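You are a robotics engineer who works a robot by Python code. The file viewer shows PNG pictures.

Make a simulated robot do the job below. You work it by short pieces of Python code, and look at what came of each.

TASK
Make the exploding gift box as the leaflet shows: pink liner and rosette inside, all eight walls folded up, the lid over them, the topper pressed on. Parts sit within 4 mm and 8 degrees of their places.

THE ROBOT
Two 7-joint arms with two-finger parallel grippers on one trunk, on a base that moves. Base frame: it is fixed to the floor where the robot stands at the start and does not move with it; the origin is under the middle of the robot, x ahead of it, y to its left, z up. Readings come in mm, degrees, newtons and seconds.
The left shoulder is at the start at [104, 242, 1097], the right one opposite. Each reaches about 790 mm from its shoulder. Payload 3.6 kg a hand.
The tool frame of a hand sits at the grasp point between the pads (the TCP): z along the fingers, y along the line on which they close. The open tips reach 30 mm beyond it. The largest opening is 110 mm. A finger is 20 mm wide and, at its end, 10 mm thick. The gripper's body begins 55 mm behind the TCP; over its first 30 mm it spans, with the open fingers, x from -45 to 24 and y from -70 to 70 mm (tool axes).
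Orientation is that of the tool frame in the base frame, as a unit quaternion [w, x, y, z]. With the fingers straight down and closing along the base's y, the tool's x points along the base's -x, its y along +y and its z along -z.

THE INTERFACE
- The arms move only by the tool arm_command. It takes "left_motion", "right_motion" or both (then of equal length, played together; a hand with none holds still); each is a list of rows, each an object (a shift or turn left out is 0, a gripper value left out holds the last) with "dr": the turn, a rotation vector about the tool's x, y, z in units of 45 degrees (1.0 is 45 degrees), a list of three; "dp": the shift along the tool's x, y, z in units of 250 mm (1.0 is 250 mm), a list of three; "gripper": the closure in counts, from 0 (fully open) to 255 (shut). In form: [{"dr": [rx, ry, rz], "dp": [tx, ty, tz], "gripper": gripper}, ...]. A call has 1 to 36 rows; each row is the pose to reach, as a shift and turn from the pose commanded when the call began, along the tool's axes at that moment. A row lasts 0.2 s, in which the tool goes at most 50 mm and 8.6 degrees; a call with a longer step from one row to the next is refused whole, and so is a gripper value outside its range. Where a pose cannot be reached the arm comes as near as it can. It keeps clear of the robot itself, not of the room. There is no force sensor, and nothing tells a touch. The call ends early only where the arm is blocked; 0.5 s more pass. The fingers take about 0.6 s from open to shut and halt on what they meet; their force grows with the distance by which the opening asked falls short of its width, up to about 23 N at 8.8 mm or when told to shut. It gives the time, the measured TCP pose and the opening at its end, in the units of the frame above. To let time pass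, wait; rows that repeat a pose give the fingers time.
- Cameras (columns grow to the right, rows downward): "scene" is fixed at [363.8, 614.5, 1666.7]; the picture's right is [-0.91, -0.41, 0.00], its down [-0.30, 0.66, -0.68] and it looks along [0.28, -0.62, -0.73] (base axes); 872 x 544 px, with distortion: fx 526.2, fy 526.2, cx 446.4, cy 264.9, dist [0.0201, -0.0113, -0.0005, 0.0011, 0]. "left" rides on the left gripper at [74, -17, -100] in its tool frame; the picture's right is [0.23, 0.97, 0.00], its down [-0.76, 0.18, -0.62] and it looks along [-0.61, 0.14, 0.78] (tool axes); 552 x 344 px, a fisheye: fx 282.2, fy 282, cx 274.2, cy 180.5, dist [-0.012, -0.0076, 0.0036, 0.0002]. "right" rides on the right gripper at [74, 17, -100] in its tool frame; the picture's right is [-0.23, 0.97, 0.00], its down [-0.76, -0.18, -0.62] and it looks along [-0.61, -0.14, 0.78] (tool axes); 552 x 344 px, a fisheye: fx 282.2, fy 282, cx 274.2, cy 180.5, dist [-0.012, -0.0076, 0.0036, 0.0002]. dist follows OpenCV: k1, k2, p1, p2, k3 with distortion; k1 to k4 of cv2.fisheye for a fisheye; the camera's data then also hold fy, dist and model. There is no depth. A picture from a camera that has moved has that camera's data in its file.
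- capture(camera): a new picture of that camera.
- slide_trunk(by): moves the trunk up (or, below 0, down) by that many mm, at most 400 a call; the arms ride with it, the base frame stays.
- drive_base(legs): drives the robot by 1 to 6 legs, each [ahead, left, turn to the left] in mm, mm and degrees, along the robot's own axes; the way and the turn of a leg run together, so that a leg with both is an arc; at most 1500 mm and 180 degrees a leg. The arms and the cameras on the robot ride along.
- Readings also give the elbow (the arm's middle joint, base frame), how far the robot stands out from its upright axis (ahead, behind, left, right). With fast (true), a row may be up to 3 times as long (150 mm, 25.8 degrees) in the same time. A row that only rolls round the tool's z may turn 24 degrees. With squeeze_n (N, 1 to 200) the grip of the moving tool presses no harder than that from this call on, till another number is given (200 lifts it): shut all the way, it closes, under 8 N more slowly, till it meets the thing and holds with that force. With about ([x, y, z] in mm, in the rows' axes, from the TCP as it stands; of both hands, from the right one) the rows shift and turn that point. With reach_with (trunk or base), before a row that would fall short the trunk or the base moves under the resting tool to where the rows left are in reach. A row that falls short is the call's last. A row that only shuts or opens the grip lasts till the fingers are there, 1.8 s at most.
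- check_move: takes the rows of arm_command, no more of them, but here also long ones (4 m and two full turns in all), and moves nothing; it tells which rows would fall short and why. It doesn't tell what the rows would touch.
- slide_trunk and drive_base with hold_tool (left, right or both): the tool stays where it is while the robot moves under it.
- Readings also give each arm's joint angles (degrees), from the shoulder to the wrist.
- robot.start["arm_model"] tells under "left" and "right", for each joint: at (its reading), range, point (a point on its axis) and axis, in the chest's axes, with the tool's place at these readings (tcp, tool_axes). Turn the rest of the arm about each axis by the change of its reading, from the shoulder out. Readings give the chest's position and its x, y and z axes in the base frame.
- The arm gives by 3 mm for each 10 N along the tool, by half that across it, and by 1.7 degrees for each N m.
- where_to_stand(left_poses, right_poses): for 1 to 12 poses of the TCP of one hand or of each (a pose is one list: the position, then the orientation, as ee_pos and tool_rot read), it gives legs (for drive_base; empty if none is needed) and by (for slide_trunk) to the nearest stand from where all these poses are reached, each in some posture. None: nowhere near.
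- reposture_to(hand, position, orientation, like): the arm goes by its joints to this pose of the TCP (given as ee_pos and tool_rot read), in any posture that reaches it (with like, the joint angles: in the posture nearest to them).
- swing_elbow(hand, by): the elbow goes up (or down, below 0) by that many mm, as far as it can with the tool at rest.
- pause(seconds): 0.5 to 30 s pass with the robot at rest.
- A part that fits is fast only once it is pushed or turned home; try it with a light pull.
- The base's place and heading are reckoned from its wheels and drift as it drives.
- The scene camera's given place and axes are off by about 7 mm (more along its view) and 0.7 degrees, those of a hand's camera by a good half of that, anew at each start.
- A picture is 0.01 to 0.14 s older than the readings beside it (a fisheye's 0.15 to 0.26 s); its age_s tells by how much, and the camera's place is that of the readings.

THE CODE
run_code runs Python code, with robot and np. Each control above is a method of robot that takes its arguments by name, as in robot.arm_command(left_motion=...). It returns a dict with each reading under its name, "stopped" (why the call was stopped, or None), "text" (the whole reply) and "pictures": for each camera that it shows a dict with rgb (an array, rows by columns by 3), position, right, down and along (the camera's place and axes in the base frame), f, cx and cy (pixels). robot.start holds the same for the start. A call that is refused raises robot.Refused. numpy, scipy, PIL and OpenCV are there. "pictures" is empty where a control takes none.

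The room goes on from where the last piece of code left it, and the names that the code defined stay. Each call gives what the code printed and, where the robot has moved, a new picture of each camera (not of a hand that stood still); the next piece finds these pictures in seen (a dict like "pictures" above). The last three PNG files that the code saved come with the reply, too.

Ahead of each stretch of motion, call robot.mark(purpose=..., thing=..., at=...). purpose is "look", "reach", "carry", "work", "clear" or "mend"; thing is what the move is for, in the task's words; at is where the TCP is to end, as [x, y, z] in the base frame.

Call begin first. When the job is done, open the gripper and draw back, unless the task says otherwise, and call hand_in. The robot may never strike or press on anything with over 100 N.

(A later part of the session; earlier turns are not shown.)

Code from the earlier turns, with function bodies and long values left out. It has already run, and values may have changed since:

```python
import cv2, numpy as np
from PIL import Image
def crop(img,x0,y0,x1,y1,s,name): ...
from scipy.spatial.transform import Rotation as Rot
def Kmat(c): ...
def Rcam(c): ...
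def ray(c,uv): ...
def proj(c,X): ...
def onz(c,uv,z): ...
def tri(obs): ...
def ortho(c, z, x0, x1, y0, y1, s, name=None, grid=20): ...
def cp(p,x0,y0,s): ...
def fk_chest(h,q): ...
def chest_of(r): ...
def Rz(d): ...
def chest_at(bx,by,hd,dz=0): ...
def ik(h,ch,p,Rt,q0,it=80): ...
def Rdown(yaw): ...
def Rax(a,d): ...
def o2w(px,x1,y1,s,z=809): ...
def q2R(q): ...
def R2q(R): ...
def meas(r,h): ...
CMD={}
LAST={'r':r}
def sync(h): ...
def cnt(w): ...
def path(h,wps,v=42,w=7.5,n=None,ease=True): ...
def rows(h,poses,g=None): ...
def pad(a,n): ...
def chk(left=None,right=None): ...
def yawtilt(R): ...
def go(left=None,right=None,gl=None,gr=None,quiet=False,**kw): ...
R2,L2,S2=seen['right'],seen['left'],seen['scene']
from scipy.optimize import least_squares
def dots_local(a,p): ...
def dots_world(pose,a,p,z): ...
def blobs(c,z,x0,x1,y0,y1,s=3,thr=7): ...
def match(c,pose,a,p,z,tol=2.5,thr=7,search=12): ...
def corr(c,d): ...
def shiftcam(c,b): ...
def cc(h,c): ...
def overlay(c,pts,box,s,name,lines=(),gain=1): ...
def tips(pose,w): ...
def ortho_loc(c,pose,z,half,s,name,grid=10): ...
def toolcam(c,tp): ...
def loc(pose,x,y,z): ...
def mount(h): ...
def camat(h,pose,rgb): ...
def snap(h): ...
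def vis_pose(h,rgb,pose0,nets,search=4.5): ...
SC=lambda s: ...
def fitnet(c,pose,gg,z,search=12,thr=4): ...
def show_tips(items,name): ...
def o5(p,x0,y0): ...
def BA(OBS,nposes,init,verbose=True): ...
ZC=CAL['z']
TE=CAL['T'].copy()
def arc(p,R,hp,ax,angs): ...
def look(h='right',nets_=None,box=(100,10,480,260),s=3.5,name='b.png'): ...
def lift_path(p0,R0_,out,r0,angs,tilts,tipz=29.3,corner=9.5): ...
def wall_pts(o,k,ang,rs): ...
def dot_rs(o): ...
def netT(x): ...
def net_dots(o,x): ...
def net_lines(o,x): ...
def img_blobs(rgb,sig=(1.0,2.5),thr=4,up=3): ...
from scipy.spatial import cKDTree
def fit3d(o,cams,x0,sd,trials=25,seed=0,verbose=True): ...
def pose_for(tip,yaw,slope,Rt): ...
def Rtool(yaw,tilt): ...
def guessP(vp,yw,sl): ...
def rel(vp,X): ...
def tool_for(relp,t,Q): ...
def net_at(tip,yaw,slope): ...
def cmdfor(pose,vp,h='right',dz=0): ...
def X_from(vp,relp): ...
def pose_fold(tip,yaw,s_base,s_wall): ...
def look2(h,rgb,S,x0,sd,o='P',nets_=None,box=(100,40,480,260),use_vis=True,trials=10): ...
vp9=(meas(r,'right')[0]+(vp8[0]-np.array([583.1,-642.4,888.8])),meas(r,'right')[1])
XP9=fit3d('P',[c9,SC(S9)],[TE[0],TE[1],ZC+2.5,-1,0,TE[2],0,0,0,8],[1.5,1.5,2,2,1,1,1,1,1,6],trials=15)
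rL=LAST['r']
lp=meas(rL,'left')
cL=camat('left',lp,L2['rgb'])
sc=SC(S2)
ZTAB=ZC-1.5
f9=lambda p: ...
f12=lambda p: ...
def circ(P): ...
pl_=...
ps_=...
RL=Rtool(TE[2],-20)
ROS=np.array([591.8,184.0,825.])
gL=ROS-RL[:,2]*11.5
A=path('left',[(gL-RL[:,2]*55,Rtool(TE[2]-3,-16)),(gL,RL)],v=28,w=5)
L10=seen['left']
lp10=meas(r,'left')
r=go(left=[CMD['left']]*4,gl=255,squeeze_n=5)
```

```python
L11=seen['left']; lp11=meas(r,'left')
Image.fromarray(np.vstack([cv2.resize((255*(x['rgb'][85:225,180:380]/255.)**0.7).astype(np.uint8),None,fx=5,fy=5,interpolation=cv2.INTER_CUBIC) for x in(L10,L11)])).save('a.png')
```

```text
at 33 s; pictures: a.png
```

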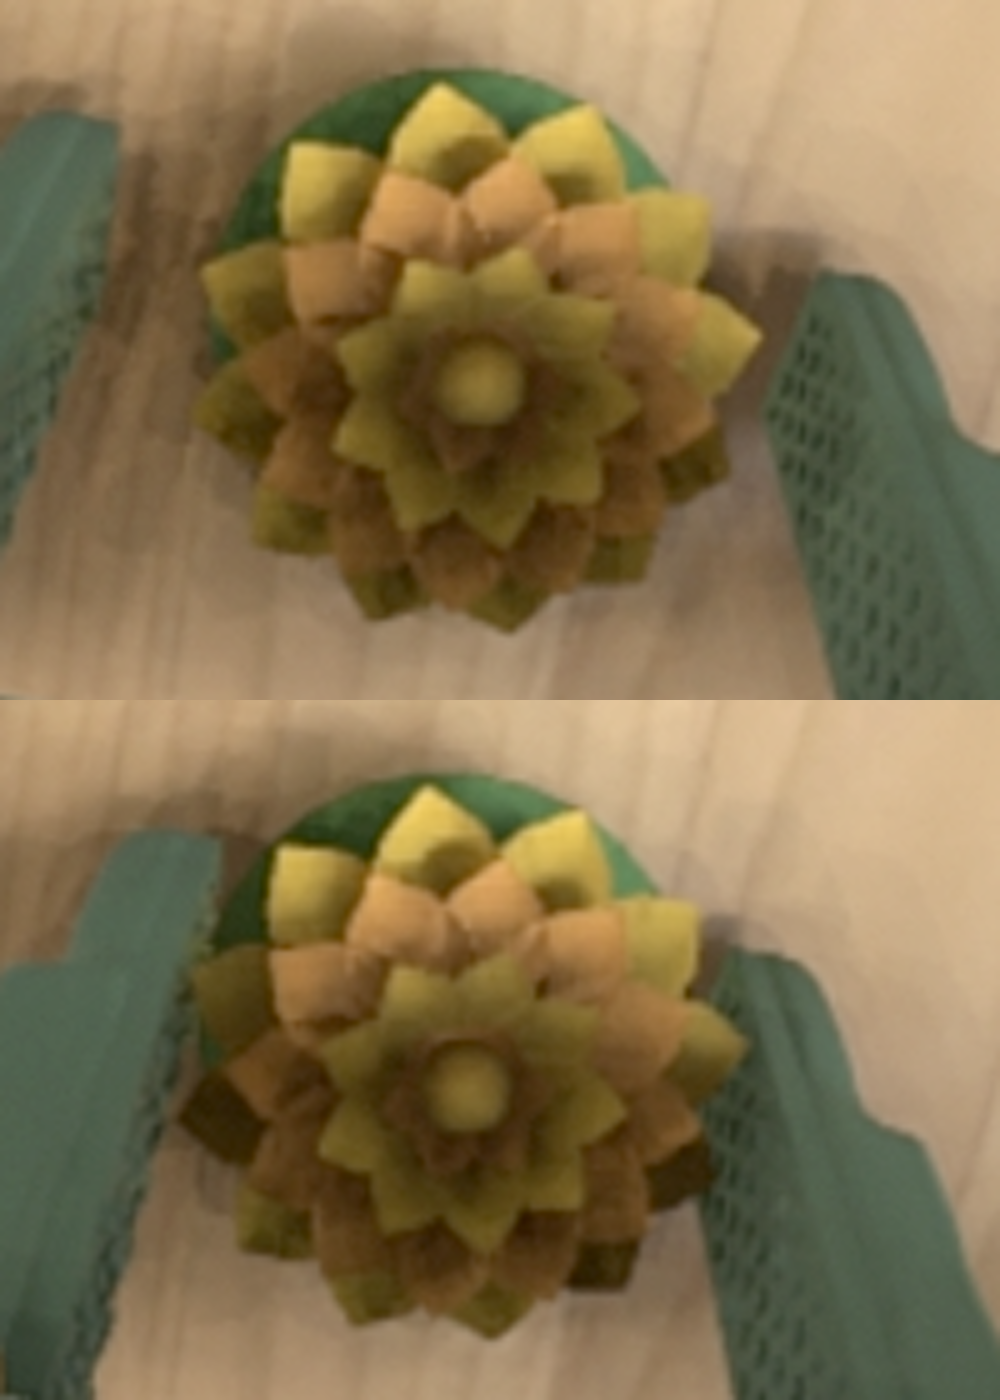

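```python
def ros_pos(rgb,pose,pts_disc,bead,zd):
    c=camat('left',pose,rgb); D=onz(c,pts_disc,zd)[:,:2]
    s=least_squares(lambda x:np.linalg.norm(D-x,axis=1)-27.1,D.mean(0)+[0,20]); return s.x.round(1),onz(c,[bead],zd+31)[0].round(1)
f=lambda p:cp((p[0],p[1]-700),180,85,5); f0=lambda p:cp(p,180,85,5)
print(ros_pos(L10['rgb'],lp10,[f0(p) for p in[(213,340),(222,230),(275,148),(350,92),(440,68),(520,78),(630,140),(672,188)]],f0((481,381)),ZTAB+1))
rp=ros_pos(L11['rgb'],lp11,[f(p) for p in[(200,1040),(215,930),(262,855),(340,797),(430,772),(510,782),(618,845),(660,893)]],f((468,1086)),ZTAB+1); print(rp)
ROSrel=lp11[1].T@(np.array([*rp[0],ZTAB])-lp11[0]); print(ROSrel)
tgt=np.array([XP9[0],XP9[1],ZC+1.5]); 
pT=tgt-lp11[1]@ROSrel+(CMD['left'][0]-lp11[0]); print(pT)
p0=CMD['left'][0]
A=path('left',[(p0+[0,-15,45],RL),(p0+[0,-90,85],RL),(pT+[0,190,85],RL),(pT+[0,40,55],RL),(pT+[0,0,14],RL)],v=42); print(len(A)); chk(left=A)
robot.mark(purpose='carry',thing='rosette',at=[float(x) for x in pT])
r=go(left=A)
```

```text
(array([591. , 183.4]), array([591.4, 182.3, 832.5]))
(array([593. , 184.7]), array([593.3, 183.6, 832.5]))
[-8.75277622  0.25702198 33.4718921 ]
[ 572.98388177 -542.38472366  838.80646514]
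21
left hand would fall short: row 9, 10, 11, 12, 13, 14, 15, 16 (row 9: joint 4 at its end (1 is at the shoulder); short by 26.0 mm and 0.0 degrees; another posture of the arm reaches the last pose; with reach_with the robot looks for a place from which the rows are in reach)
left t 34.9 pos [584.7 -88.  922.8] err [ 11.7 454.4  70. ] rot err [-0.2 -0.3  0.1] w 51.4 q [145.5, 106.1, -124.4, 144.1, -114.0, 101.2, -57.1] elb [410.5, 204.3, 1042.1]
at 35 s; pictures: scene, left
```

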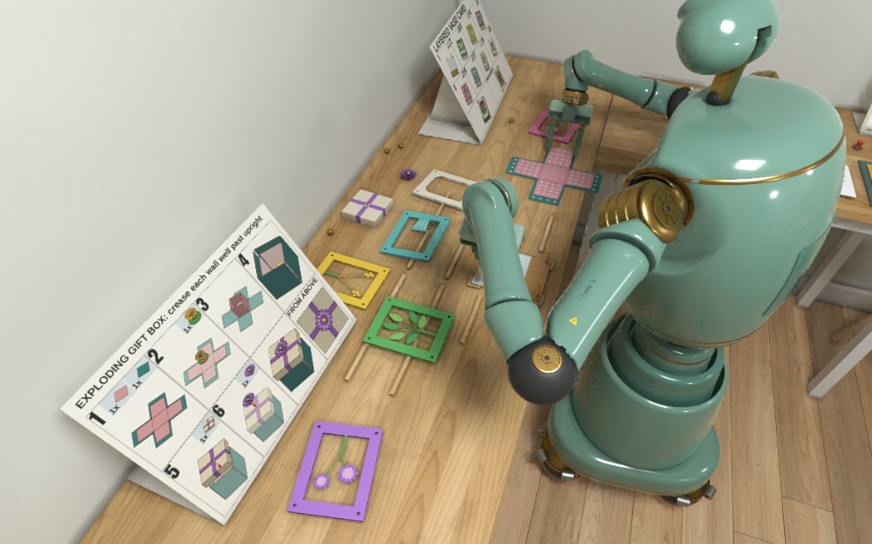

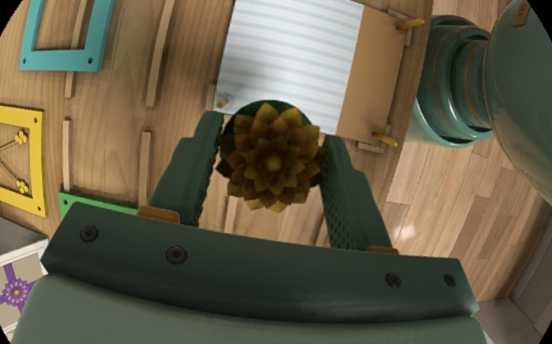

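```python
print(r['text'][:300])
_go=go
def okmove(left=None,right=None):
    kw={}; n=max(len(x) for x in(left,right) if x)
    if left: kw['left_motion']=rows('left',pad(left,n))
    if right: kw['right_motion']=rows('right',pad(right,n))
    t=robot.check_move(**kw)['text']
    return t.startswith('every row is in reach'),t
def go(left=None,right=None,check=True,**kw):
    if check:
        ok,t=okmove(left,right)
        if not ok: raise RuntimeError(t)
    return _go(left,right,**kw)
p_,R_m=meas(r,'left'); CMD['left']=(p_,RL)
pT=tgt-lp11[1]@ROSrel
A=path('left',[(np.array([620,-150,922]),RL),(np.array([630,-240,920]),RL),(pT+[30,170,80],RL),(pT+[5,40,52],RL),(pT+[0,0,15],RL)],v=42); print(len(A))
r=go(left=A)
```

```text
time: 34.9
left_ee_pos: [584.7, -88.0, 922.8]
left_tool_rot: [0.118, 0.721, -0.671, 0.13]
left_width: 51.4
left_joint angles: [145.5, 106.1, -124.4, 144.1, -114.0, 101.2, -57.1]
left_elbow: [410.5, 204.3, 1042.1]
left hand out of reach, approached as far as the arm can: row 9 (row 9: joint 4 at its 
14
left t 38.2 pos [ 573.8 -543.3  854.3] err [-0.5 -1.2  1.4] rot err [-0.3 -0.2 -0. ] w 51.4 q [108.8, 2.4, -107.7, 96.1, -114.2, 63.4, 12.5] elb [639.0, -208.3, 1119.2]
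at 38 s; pictures: scene, left
```

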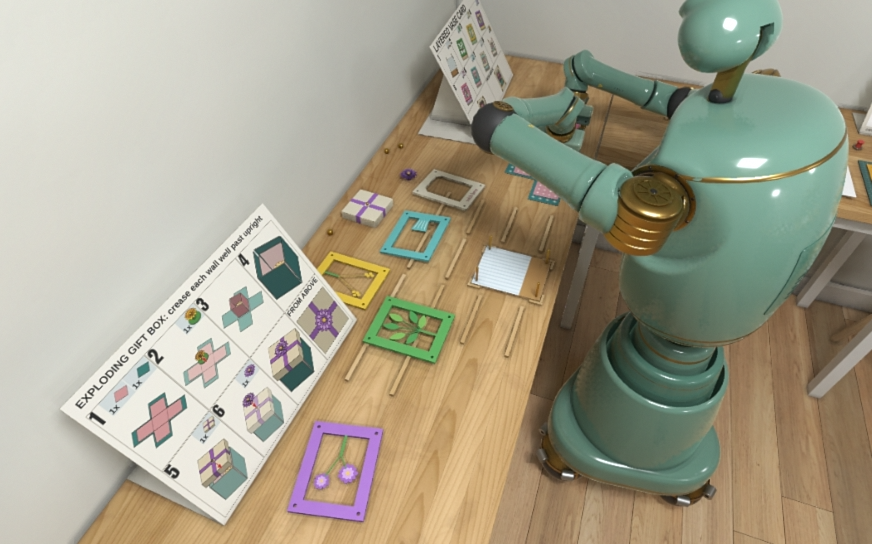

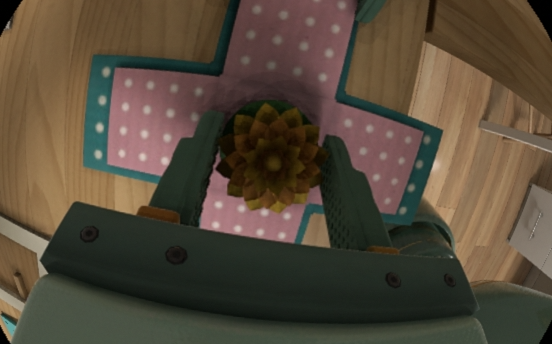

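```python
L12=seen['left']; lp12=meas(r,'left'); c12=camat('left',lp12,L12['rgb'])
XPl=fit3d('P',[c12],[XP9[0],XP9[1],ZC+1.5,0,0,XP9[5],0,0,0,12],[2,2,2,0.5,0.5,0.7,0.5,0.5,0.5,3],trials=10)
XTl=fit3d('T',[c12],[TE[0],TE[1],XPl[2]-1.5,0,0,TE[2],0,0,0,0],[2,2,.3,0.5,0.5,0.7,0.5,0.5,0.5,.5],trials=10)
rw=lp12[0]+lp12[1]@ROSrel; print('rosette foot',rw,'floor',XPl[:3])
an=np.linspace(0,2*np.pi,30)
overlay(c12,net_dots('P',XPl),(60,0,470,260),3.3,'a.png',net_lines('P',XPl)+[np.c_[rw[0]+27.1*np.cos(an),rw[1]+27.1*np.sin(an),an*0+rw[2]+1]],gain=1.6)
```

```text
P fit [573.89, -547.04, 804.01, -1.29, -0.64, 4.09, 0.13, 0.09, 0.25, 9.09] score 36.6 [[13, 8, 10, 13]]
T fit [574.71, -546.98, 802.24, -0.1, -0.08, 3.66, -0.36, 0.0, -0.49, 0.0] score 6.4 [[4, 0, 4, 0]]
rosette foot [ 573.8949595  -546.69920182  819.86918354] floor [ 573.89346621 -547.03813084  804.00579129]
at 38 s; pictures: a.png
```

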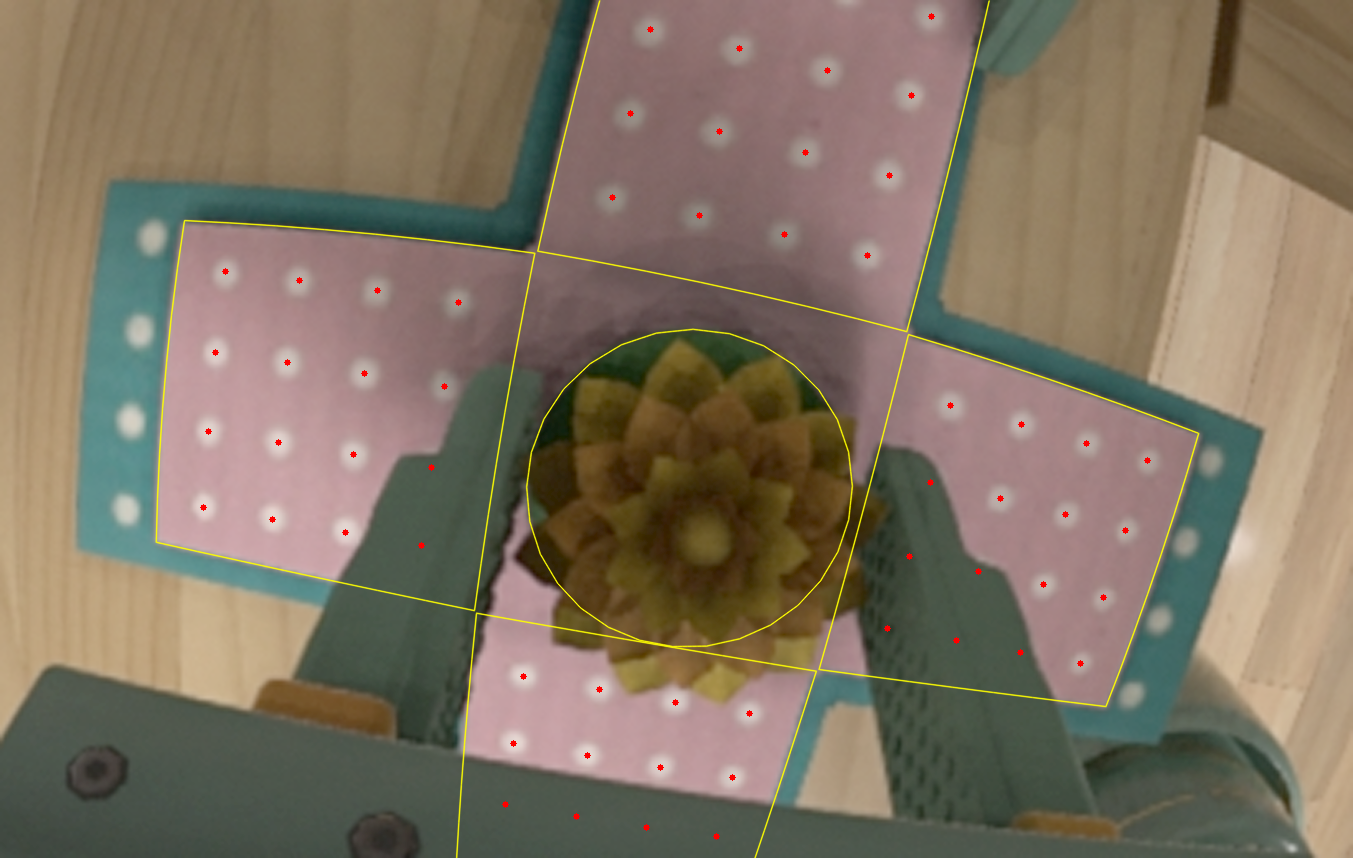

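```python
p=CMD['left'][0]+np.array([0,-0.3,-17.3])
r=go(left=path('left',[(p,RL)],n=4)+[(p,RL)])
robot.mark(purpose='clear',thing='rosette',at=[620,-250,930])
r=go(left=[(p+[0,0,0.7],RL)]*2,gl=cnt(68),squeeze_n=200,check=False)
A=path('left',[(p-RL[:,2]*55,RL),(np.array([605,-420,925]),RL),(np.array([640,-230,935]),RL)],v=42)
r=go(left=A,gl=cnt(76))
```

```text
left t 39.2 pos [ 575.3 -543.6  837.5] err [ 1.  -1.2  1.9] rot err [-0.3 -0.5  0.1] w 51.3 q [107.0, 2.0, -108.8, 95.3, -115.8, 62.1, 13.3] elb [635.0, -209.6, 1111.2]
left t 40.0 pos [ 574.9 -543.5  837.2] err [ 0.6 -1.1  0.9] rot err [-0.3 -0.5  0.1] w 68.3 q [108.2, 1.7, -109.7, 95.7, -114.7, 61.1, 14.0] elb [638.8, -211.8, 1112.7]
left t 43.2 pos [ 640.2 -231.7  936.1] err [ 0.2 -1.7  1.1] rot err [-0.2 -0.1  0. ] w 76.5 q [127.0, 64.9, -114.1, 132.3, -103.5, 72.3, -23.0] elb [572.0, 113.0, 1151.2]
at 43 s; pictures: scene, left
```

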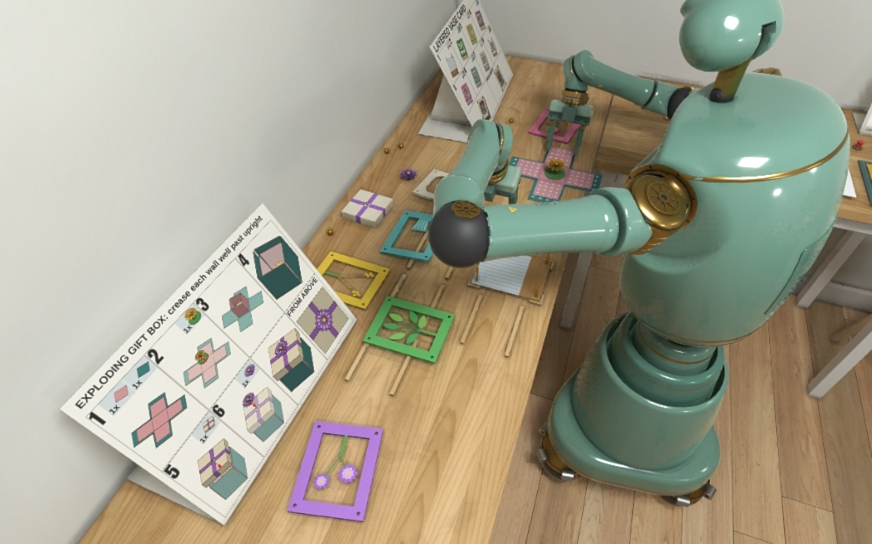

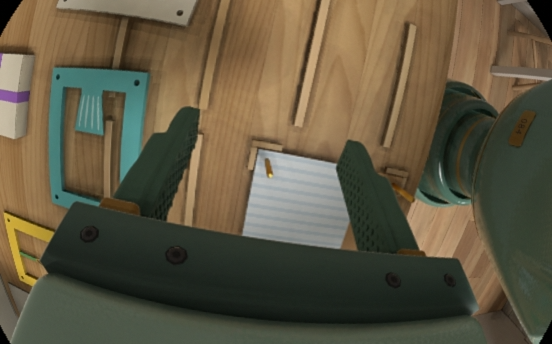

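```python
S13=seen['scene']; c=snap('right'); R13=c
c13=camat('right',vp9,R13['rgb'])
XP=fit3d('P',[c13,SC(S13)],[XP9[0],XP9[1],803.5,-1,0,XP9[5],0,1,0,11],[1.5,1.5,1,1,.5,1,.5,1,.5,3],trials=8)
print(meas(LAST['r'],'right')[0],CMD['right'][0],vp9[0])
def body_pts(w):
    P=[[x,y,z] for x in(-45,24) for y in(-70,70) for z in(-55,-85)]
    P+=[[x,s*(w/2+e),z] for x in(-10,10) for s in(-1,1) for e,z in((0,30),(10,30),(17,0))]
    P+=[[x,y,z] for x in(60,100) for y in(-35,35) for z in(-90,-125)]
    return np.array(P,float)
def arcs(pose,hp,ax,angs): return arc(pose[0],pose[1],hp,ax,angs)
t_,Q_=netT(XP); Hh=t_+Q_@np.array([0,-34.3,-0.5]); axR=-Rz(XP[5])[:,0]
Hc=Hh-(vp9[0]-CMD['right'][0]); print(Hh,Hc)
A=arcs(CMD['right'],Hc,axR,np.arange(5,96,5))
for a in A[3::3]:
    B=a[0]+body_pts(64)@a[1].T; print(a[0].round(),yawtilt(a[1]),'body low',B[:8][B[:8,2].argmin()].round(),'wrist',(a[0]-190*a[1][:,2]).round())
print(okmove(right=A))
crop(R13['rgb'],100,40,480,260,3.5,'b.png')
```

```text
P fit [574.27, -544.19, 805.1, -1.55, -0.18, 4.26, 0.45, 1.03, 0.15, 8.59] score 76.4 [[11, 5, 3, 16], [14, 16, 16, 13]]
[ 582.5 -651.4  835. ] [ 581.6820879 -653.2274589  837.8749051] [ 582.81190598 -650.32034287  836.75446036]
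[ 576.82068817 -578.39248831  805.52870922] [ 575.6908701  -581.29960434  806.64915396]
[ 581. -638.  861.] [94.53 -0.81  4.98] body low [ 653. -661.  913.] wrist [ 583. -655. 1050.]
[ 579. -622.  874.] [94.42  0.3  -9.98] body low [ 645. -563.  919.] wrist [ 578. -589. 1061.]
[ 578. -604.  882.] [ 94.29   1.37 -24.94] body low [ 643. -535.  912.] wrist [ 573. -524. 1054.]
[ 576. -583.  885.] [ 94.16   2.3  -39.88] body low [ 641. -509.  898.] wrist [ 569. -462. 1031.]
[ 575. -563.  883.] [ 94.04   3.06 -54.8 ] body low [ 640. -487.  877.] wrist [ 565. -408.  992.]
[ 574. -544.  876.] [ 93.94   3.57 -69.63] body low [ 639. -472.  852.] wrist [ 562. -366.  941.]
(True, 'every row is in reach')
at 43 s; pictures: scene, b.png
```

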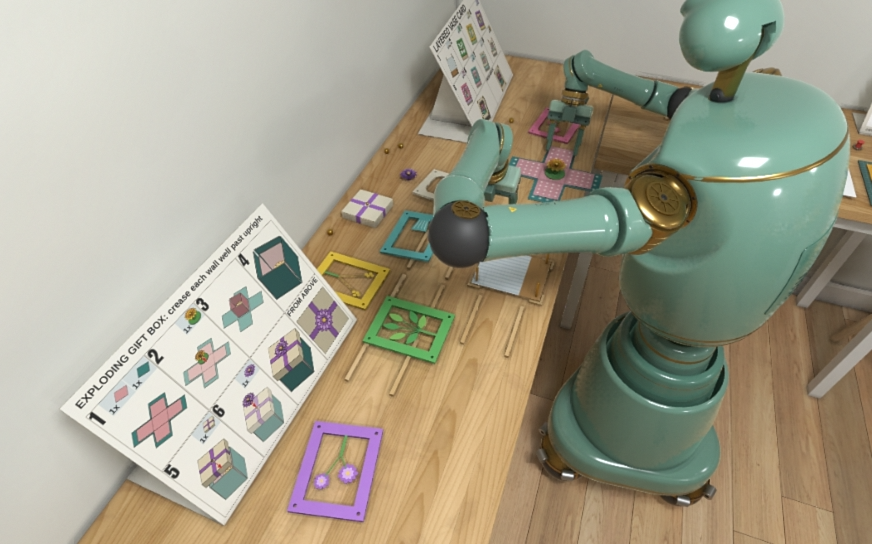

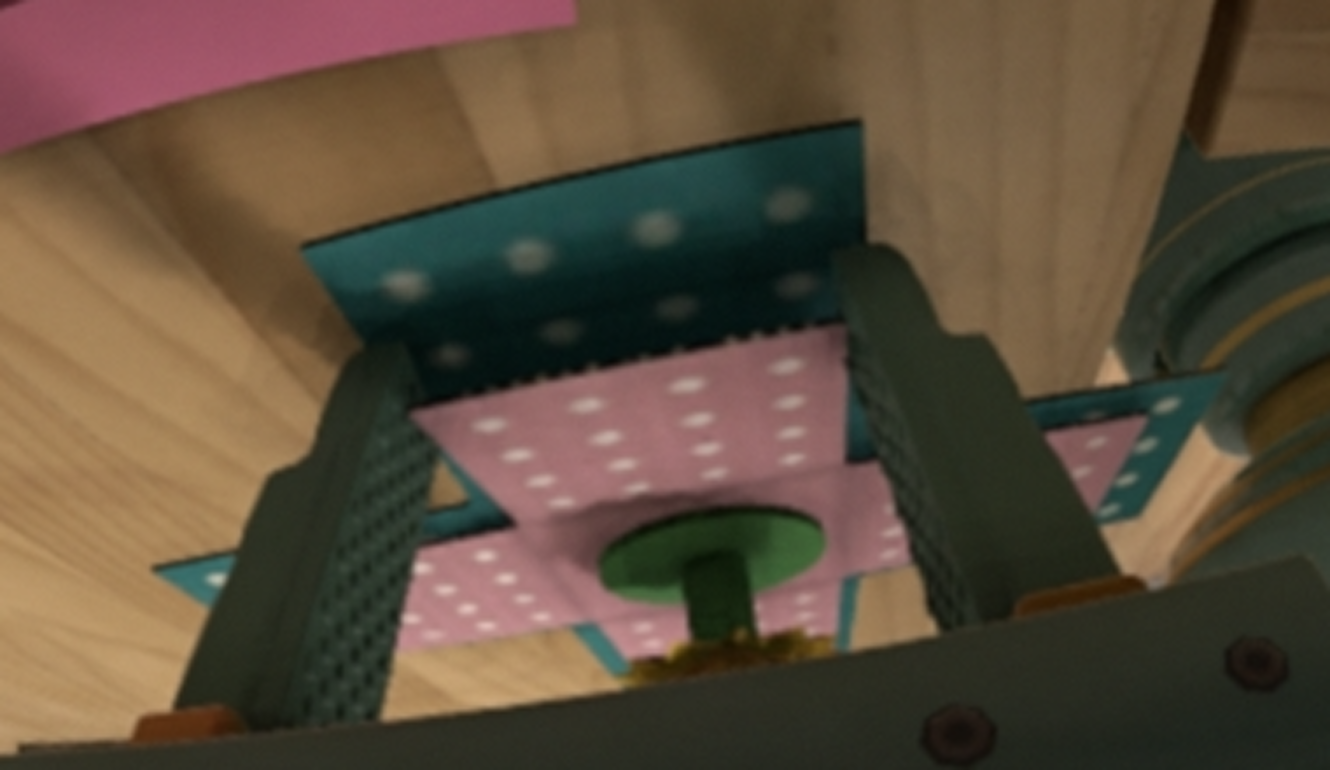

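```python
def joint_fit(items,XP0,XT0,sdP,sdT,pose_sd=(1.0,0.2),verbose=True,tols=(3.5,2.5,1.5,1.0)):
    """items: (hand or 'scene', rgb or picture, pose). Fits both nets and small corrections of the hand poses."""
    XP0=np.array(XP0,float);XT0=np.array(XT0,float); nh=[i for i,it in enumerate(items) if it[0]!='scene']
    def cams(x):
        out=[];k=20
        for h,im,pose in items:
            if h=='scene': out.append(SC(im))
            else:
                out.append(camat(h,(pose[0]+x[k:k+3],Rot.from_rotvec(np.radians(x[k+3:k+6])).as_matrix()@pose[1]),im)); k+=6
        return out
    x0=np.r_[XP0,XT0,np.zeros(6*len(nh))]; sd=np.r_[sdP,sdT,np.tile([pose_sd[0]]*3+[pose_sd[1]]*3,len(nh))]
    C=cams(x0); Bs=[np.concatenate([img_blobs(c['rgb'],(0.8,2))]) if c['model']!='fisheye' else img_blobs(c['rgb'],(1.5,3.8),thr=2.5) for c in C]; Ts=[cKDTree(B) for B in Bs]
    allpts=lambda x:np.r_[net_dots('P',x[:10]),net_dots('T',x[10:20])]
    def visible(c,x):
        # a dot counts if it faces the camera and no other wall hides it
        W=allpts(x); ok=np.ones(128,bool); quads=net_lines('P',x[:10])+net_lines('T',x[10:20])
        for qi,q in enumerate(quads):
            e1=q[3]-q[0]; e2=(q[1]+q[2]-q[0]-q[3])/2; n=np.cross(e2,e1); n/=np.linalg.norm(n)
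            if n@(c['position']-q[0])<0.12*np.linalg.norm(c['position']-q[0]): ok[qi*16:qi*16+16]=False
            D=c['position']-W; t=((q[0]-W)@n)/(D@n); Pp=W+D*t[:,None]-q[0]
            a=Pp@e1/(e1@e1); b=Pp@e2/(e2@e2); hit=(t>1e-4)&(t<1)&(a>-.03)&(a<1.03)&(b>-.03)&(b<1.03); hit[qi*16:qi*16+16]=False; ok&=~hit
        return ok
    rng=np.random.default_rng(1); best=None
    for tr in range(10):
        x=x0+(rng.normal(size=len(x0))*sd*0.5 if tr else 0)
        for tol in tols:
            M=[]
            for c,B,T in zip(cams(x),Bs,Ts):
                d,j=T.query(proj(c,allpts(x))); ok=(d<tol*(1.8 if c['model']=='fisheye' else 0.7))&visible(c,x); M.append((ok,B[j[ok]]))
            def f(y):
                W=allpts(y)
                return np.concatenate([(proj(c,W[ok])-u).ravel()/(0.4 if c['model']=='fisheye' else 0.2) for c,(ok,u) in zip(cams(y),M) if ok.any()]+[(y-x0)/sd])
            x=least_squares(f,x,loss='soft_l1',max_nfev=6).x
        sc=sum((np.exp(-T.query(proj(c,allpts(x)))[0]**2/(1.0 if c['model']=='fisheye' else 0.2))*visible(c,x)).sum() for c,T in zip(cams(x),Ts))
        if best is None or sc>best[0]: best=(sc,x,[ok.reshape(8,16).sum(1).tolist() for ok,_ in M])
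    x=best[1]; poses=[];k=20
    for i in nh:
        pose=items[i][2]; poses.append((pose[0]+x[k:k+3],Rot.from_rotvec(np.radians(x[k+3:k+6])).as_matrix()@pose[1])); k+=6
    if verbose:
        print('P',x[:10].round(1).tolist(),'\nT',x[10:20].round(1).tolist(),'\nhand corr',x[20:].round(2).tolist(),'score',round(best[0],1),best[2])
    return x[:10],x[10:20],poses,cams(x)
XT=np.array([TE[0],TE[1],ZC,0,0,TE[2],0,0,0,0])
sdT0=[1.5,1.5,.05,.02,.02,1,.02,.02,.02,.02]
XP,XT,ps,cs=joint_fit([('right',R13['rgb'],(meas(LAST['r'],'right')[0]+[0,0.5,0.5],meas(LAST['r'],'right')[1])),('scene',S13,None)],[574.3,-544.8,803.8,-0.5,0,4.2,0,0.5,0,10],XT,[1.5,1.5,.5,1,.3,1,.5,1,.5,3],sdT0)
def show(cs,XP,XT,boxes=None):
    k=0
    for c in cs:
        if c['model']=='fisheye': overlay(c,np.r_[net_dots('P',XP)],(40,0,510,290),2.8,'bc'[k]+'.png',net_lines('P',XP)+net_lines('T',XT),gain=1.4); k+=1
        else: overlay(c,[],(490,110,630,215),9,'a.png',net_lines('P',XP)+net_lines('T',XT))
show(cs,XP,XT); print(ps[0][0],yawtilt(ps[0][1]))
```

```text
P [574.2, -545.0, 804.3, -1.6, -0.0, 4.2, 0.6, 1.3, 0.1, 8.8] 
T [576.0, -545.3, 802.0, -0.0, -0.0, 3.9, 0.0, -0.0, -0.0, -0.0] 
hand corr [0.1, 0.71, 0.13, -0.27, -0.09, 0.07] score 87.4 [[11, 4, 4, 16, 2, 1, 4, 8], [14, 16, 16, 13, 2, 3, 4, 0]]
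[ 582.59760656 -650.18881836  835.63454311] [94.48 -2.2  24.72]
at 43 s; pictures: b.png, a.png
```

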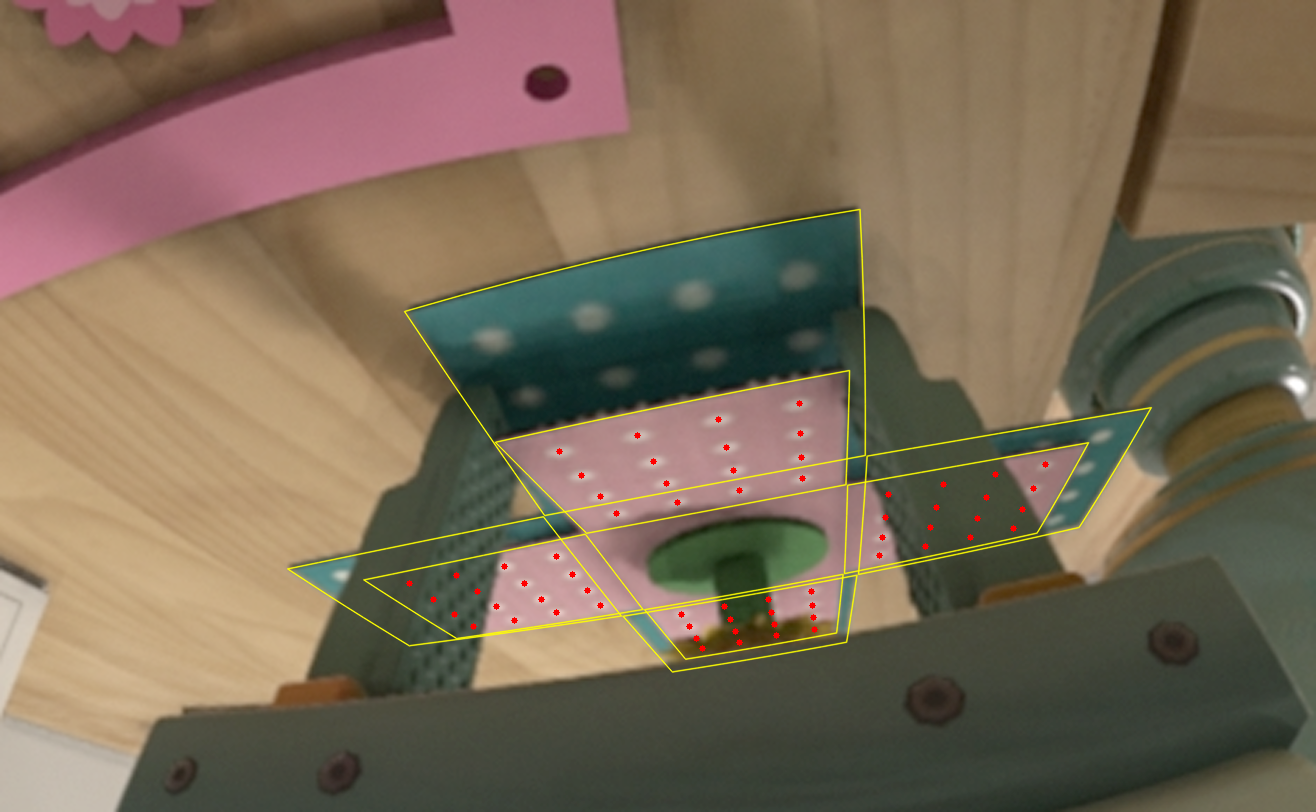

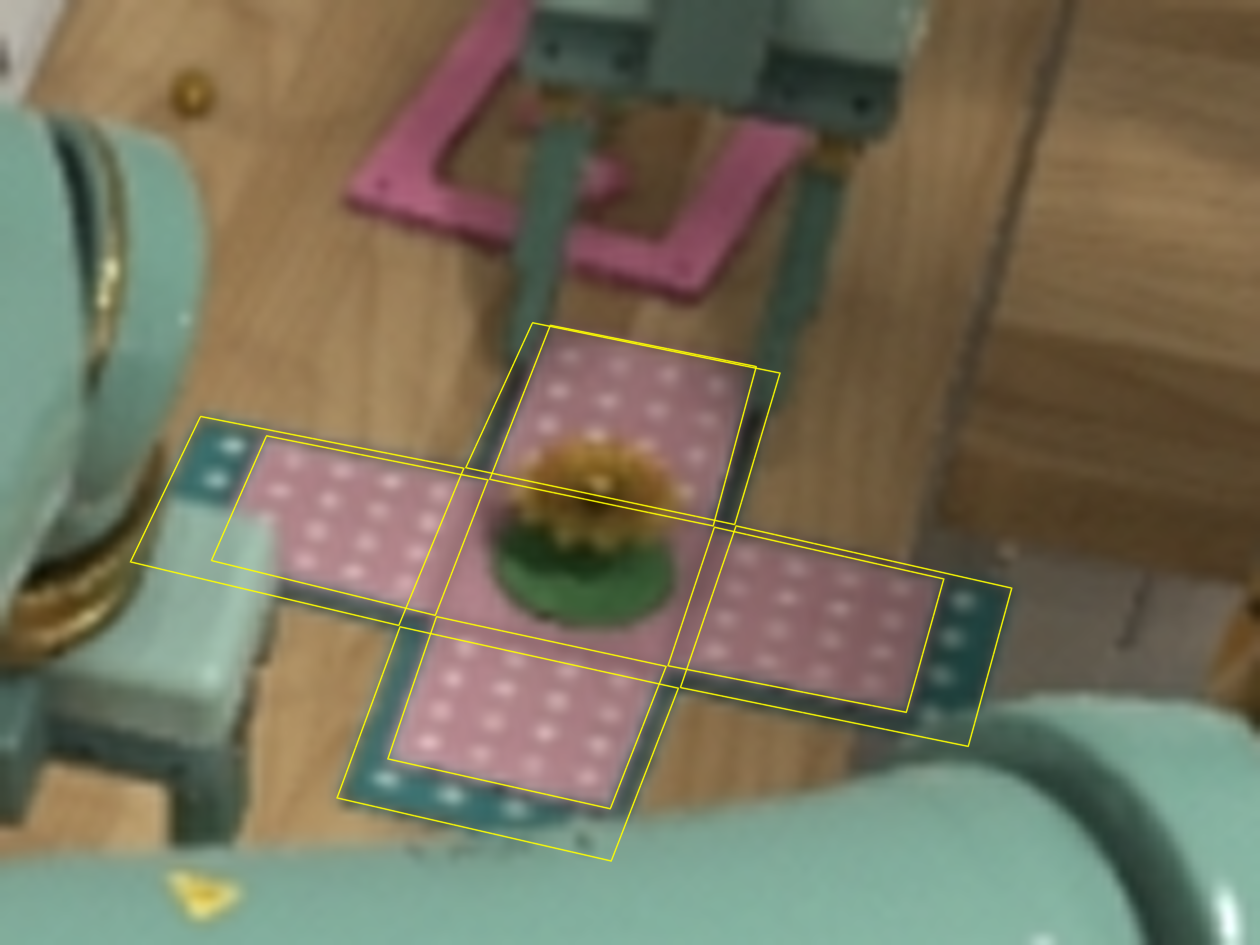

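```python
vp=ps[0]; t_,Q_=netT(XP); Hh=t_+Q_@np.array([0,-34.3,-0.5]); axR=-Rz(XP[5])[:,0]
Hc=Hh-(vp[0]-CMD['right'][0]); P0=CMD['right']; print(Hh,Hc)
angs=[2,6,11,17,23,29,35,41,46,49,50]
A=[(p+np.array([1.5,0,-0.5])*min(1,a/20),R) for a,(p,R) in zip(angs,arcs(P0,Hc,axR,angs))]
robot.mark(purpose='work',thing='pink liner wall',at=[574,-545,876])
r=go(right=A)
```

```text
[ 576.70684389 -579.24168923  804.70583289] [ 575.79132523 -582.28032977  806.94619488]
right t 45.9 pos [ 582.  -602.7  877.6] err [ 2.4  1.5 -3.3] rot err [ 0.1 -0.  -0.1] w 63.2 q [94.5, 29.6, -89.6, 111.1, 124.7, -143.1, 22.7] elb [419.4, -766.4, 1056.7]
at 46 s; pictures: scene, right
```

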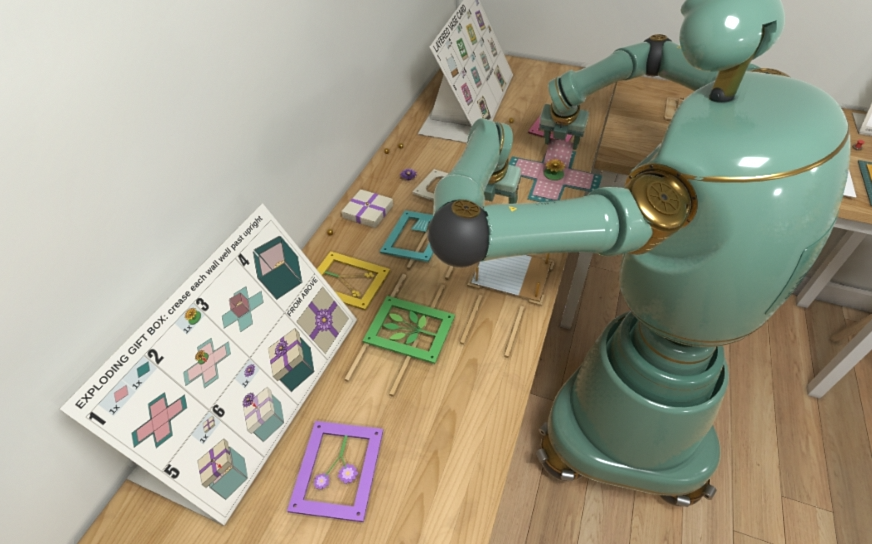

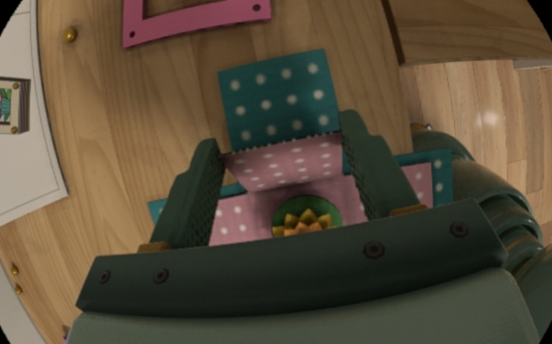

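```python
def fitnow(hs,XP0,XT0,sdP,sdT,scene=True,pics=None,**kw):
    pics=pics or seen
    items=[(h,pics[h]['rgb'],(meas(LAST['r'],h)[0]+RB[h],meas(LAST['r'],h)[1])) for h in hs]+([('scene',pics['scene'],None)] if scene else [])
    out=joint_fit(items,XP0,XT0,sdP,sdT,**kw); show(out[3],out[0],out[1])
    for h,p in zip(hs,out[2]): print(h,'true',p[0].round(1),yawtilt(p[1]),'true-cmd',(p[0]-CMD[h][0]).round(1))
    return out
RB={'right':np.array([-0.7,0.8,1.0]),'left':np.array([0.5,1.2,0])}
X0=XP.copy(); X0[9]+=50; X0[0]+=1.5
XP,XT,ps,cs=fitnow(['right'],X0,XT,[2,2,.7,1.5,.3,1,.5,1.5,.5,3],sdT0)
```

```text
P [576.0, -543.2, 804.3, -1.2, -0.0, 4.4, 1.0, 1.0, 0.6, 57.3] 
T [576.5, -544.6, 802.0, -0.0, -0.0, 4.0, 0.0, -0.0, -0.0, -0.0] 
hand corr [-0.2, 0.16, 0.33, -0.05, 0.0, 0.15] score 81.8 [[4, 0, 3, 16, 0, 0, 2, 12], [14, 16, 16, 13, 2, 3, 4, 0]]
right true [ 581.1 -601.7  878.9] [ 94.36   1.37 -24.92] true-cmd [ 1.5  2.5 -1.9]
at 46 s; pictures: b.png, a.png
```

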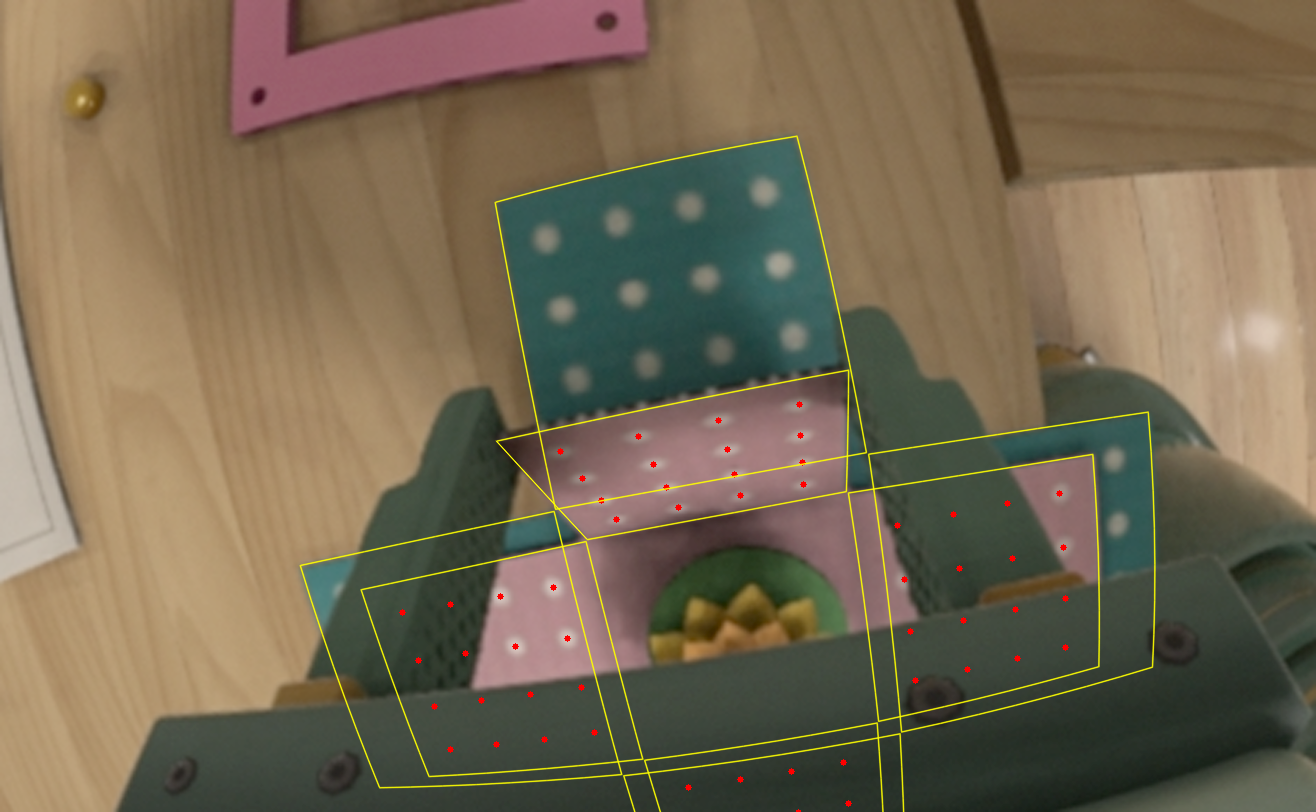

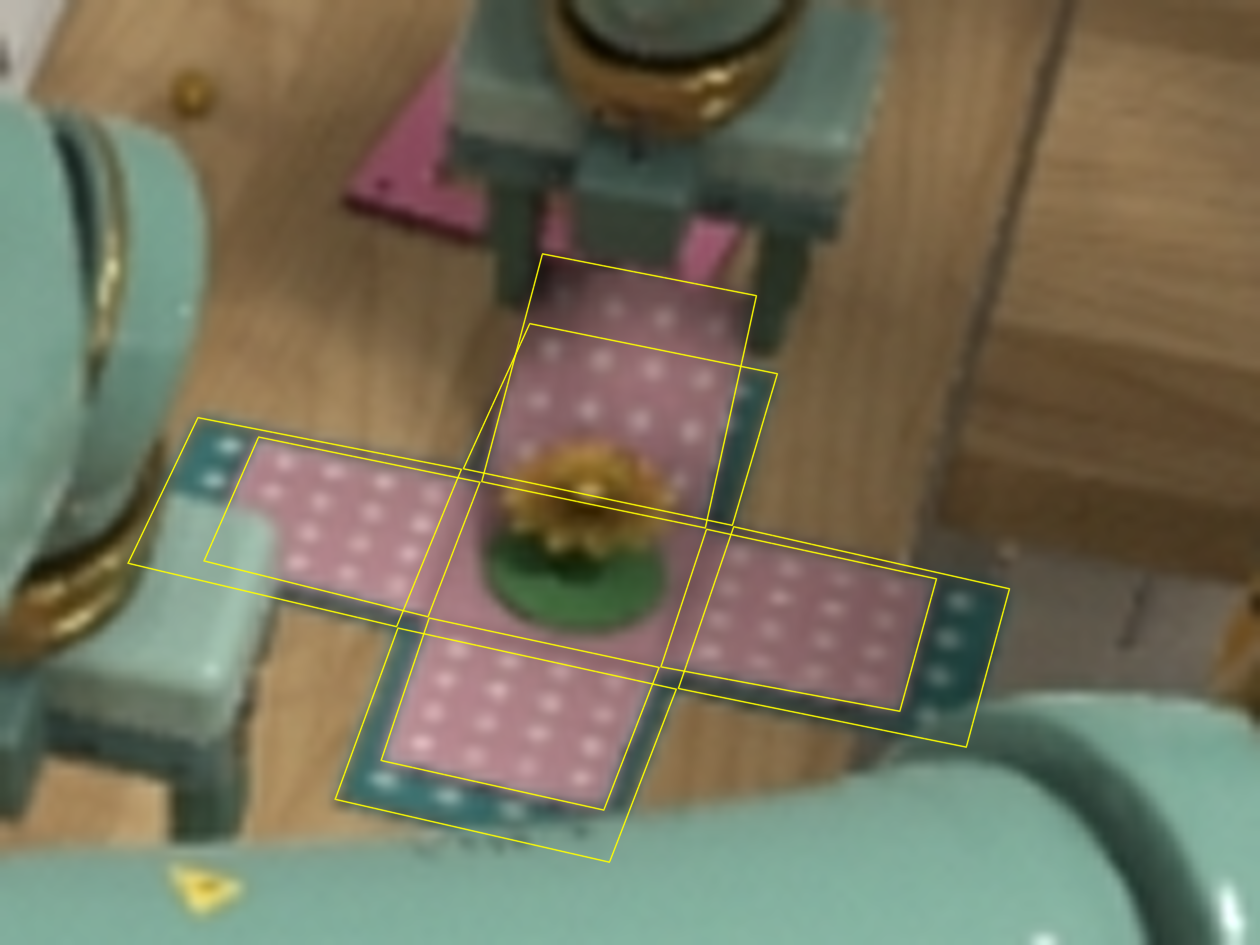

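```python
def discfit(c,pts,z):
    D=onz(c,pts,z)[:,:2]; return least_squares(lambda x:np.linalg.norm(D-x,axis=1)-27.1,np.array(XP[:2])).x
rc=discfit(cs[0],[cp(p,40,0,2.8) for p in[(650,625),(668,585),(705,557),(750,547),(800,557),(835,585),(847,620)]],XP[2]+1); print('rosette rel',(Rz(-XP[5])[:2,:2]@(rc-XP[:2])).round(1))
vp=ps[0]; t_,Q_=netT(XP); Hh=t_+Q_@np.array([0,-34.3,-0.5])
Hc=Hh-(vp[0]-CMD['right'][0]); P0=CMD['right']
angs=[2,6,12,18,24,30,36,41,44,45]
A=[(p+np.array([0.3,-1.4,-0.3])*min(1,a/20),R) for a,(p,R) in zip(angs,arcs(P0,Hc,axR,angs))]
r=go(right=A)
```

```text
rosette rel [-2.5  2. ]
right t 48.5 pos [ 577.9 -545.8  872.7] err [ 2.3  0.2 -3.3] rot err [ 0.4 -0.2 -0.2] w 63.2 q [116.2, -14.3, -135.1, 95.2, 145.6, -143.0, 46.3] elb [501.1, -556.2, 1150.6]
at 49 s; pictures: scene, right
```

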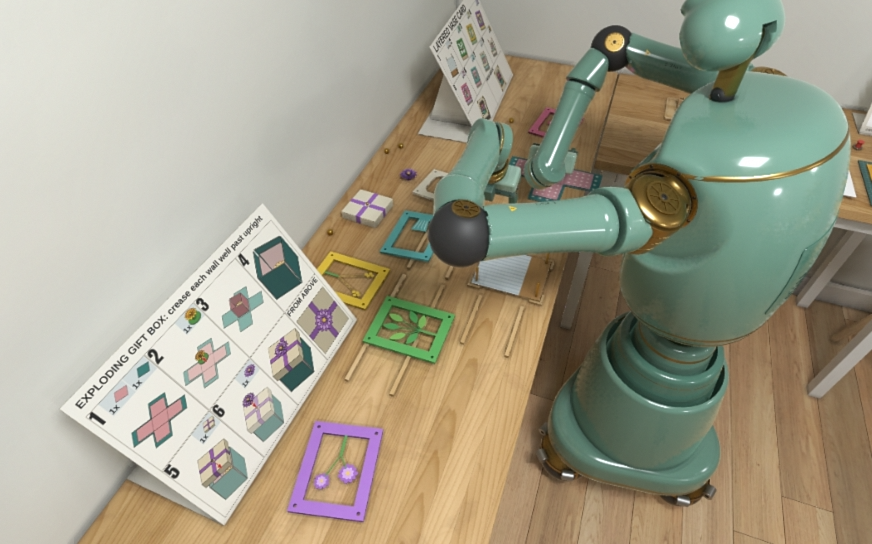

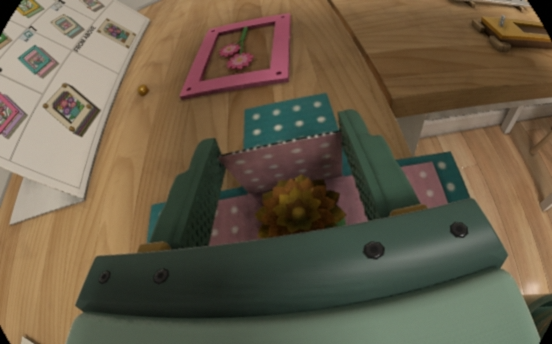

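```python
X0=XP.copy(); X0[9]+=44; X0[1]-=1.4
XP,XT,ps,cs=fitnow(['right'],X0,XT,[2,2,.7,1.5,.3,1,.5,1.5,.5,3],sdT0)
```

```text
P [576.2, -544.0, 803.9, -1.3, -0.2, 4.2, 1.7, 1.2, 0.8, 101.6] 
T [575.8, -545.7, 802.0, -0.0, -0.0, 3.6, 0.0, -0.0, -0.0, -0.0] 
hand corr [-0.29, 0.66, 0.69, -0.01, -0.04, 0.01] score 50.3 [[3, 1, 2, 14, 0, 0, 2, 8], [2, 10, 14, 0, 2, 3, 4, 0]]
right true [ 576.9 -544.3  874.4] [ 93.66   3.35 -69.31] true-cmd [ 1.4  1.7 -1.7]
at 49 s; pictures: b.png, a.png
```

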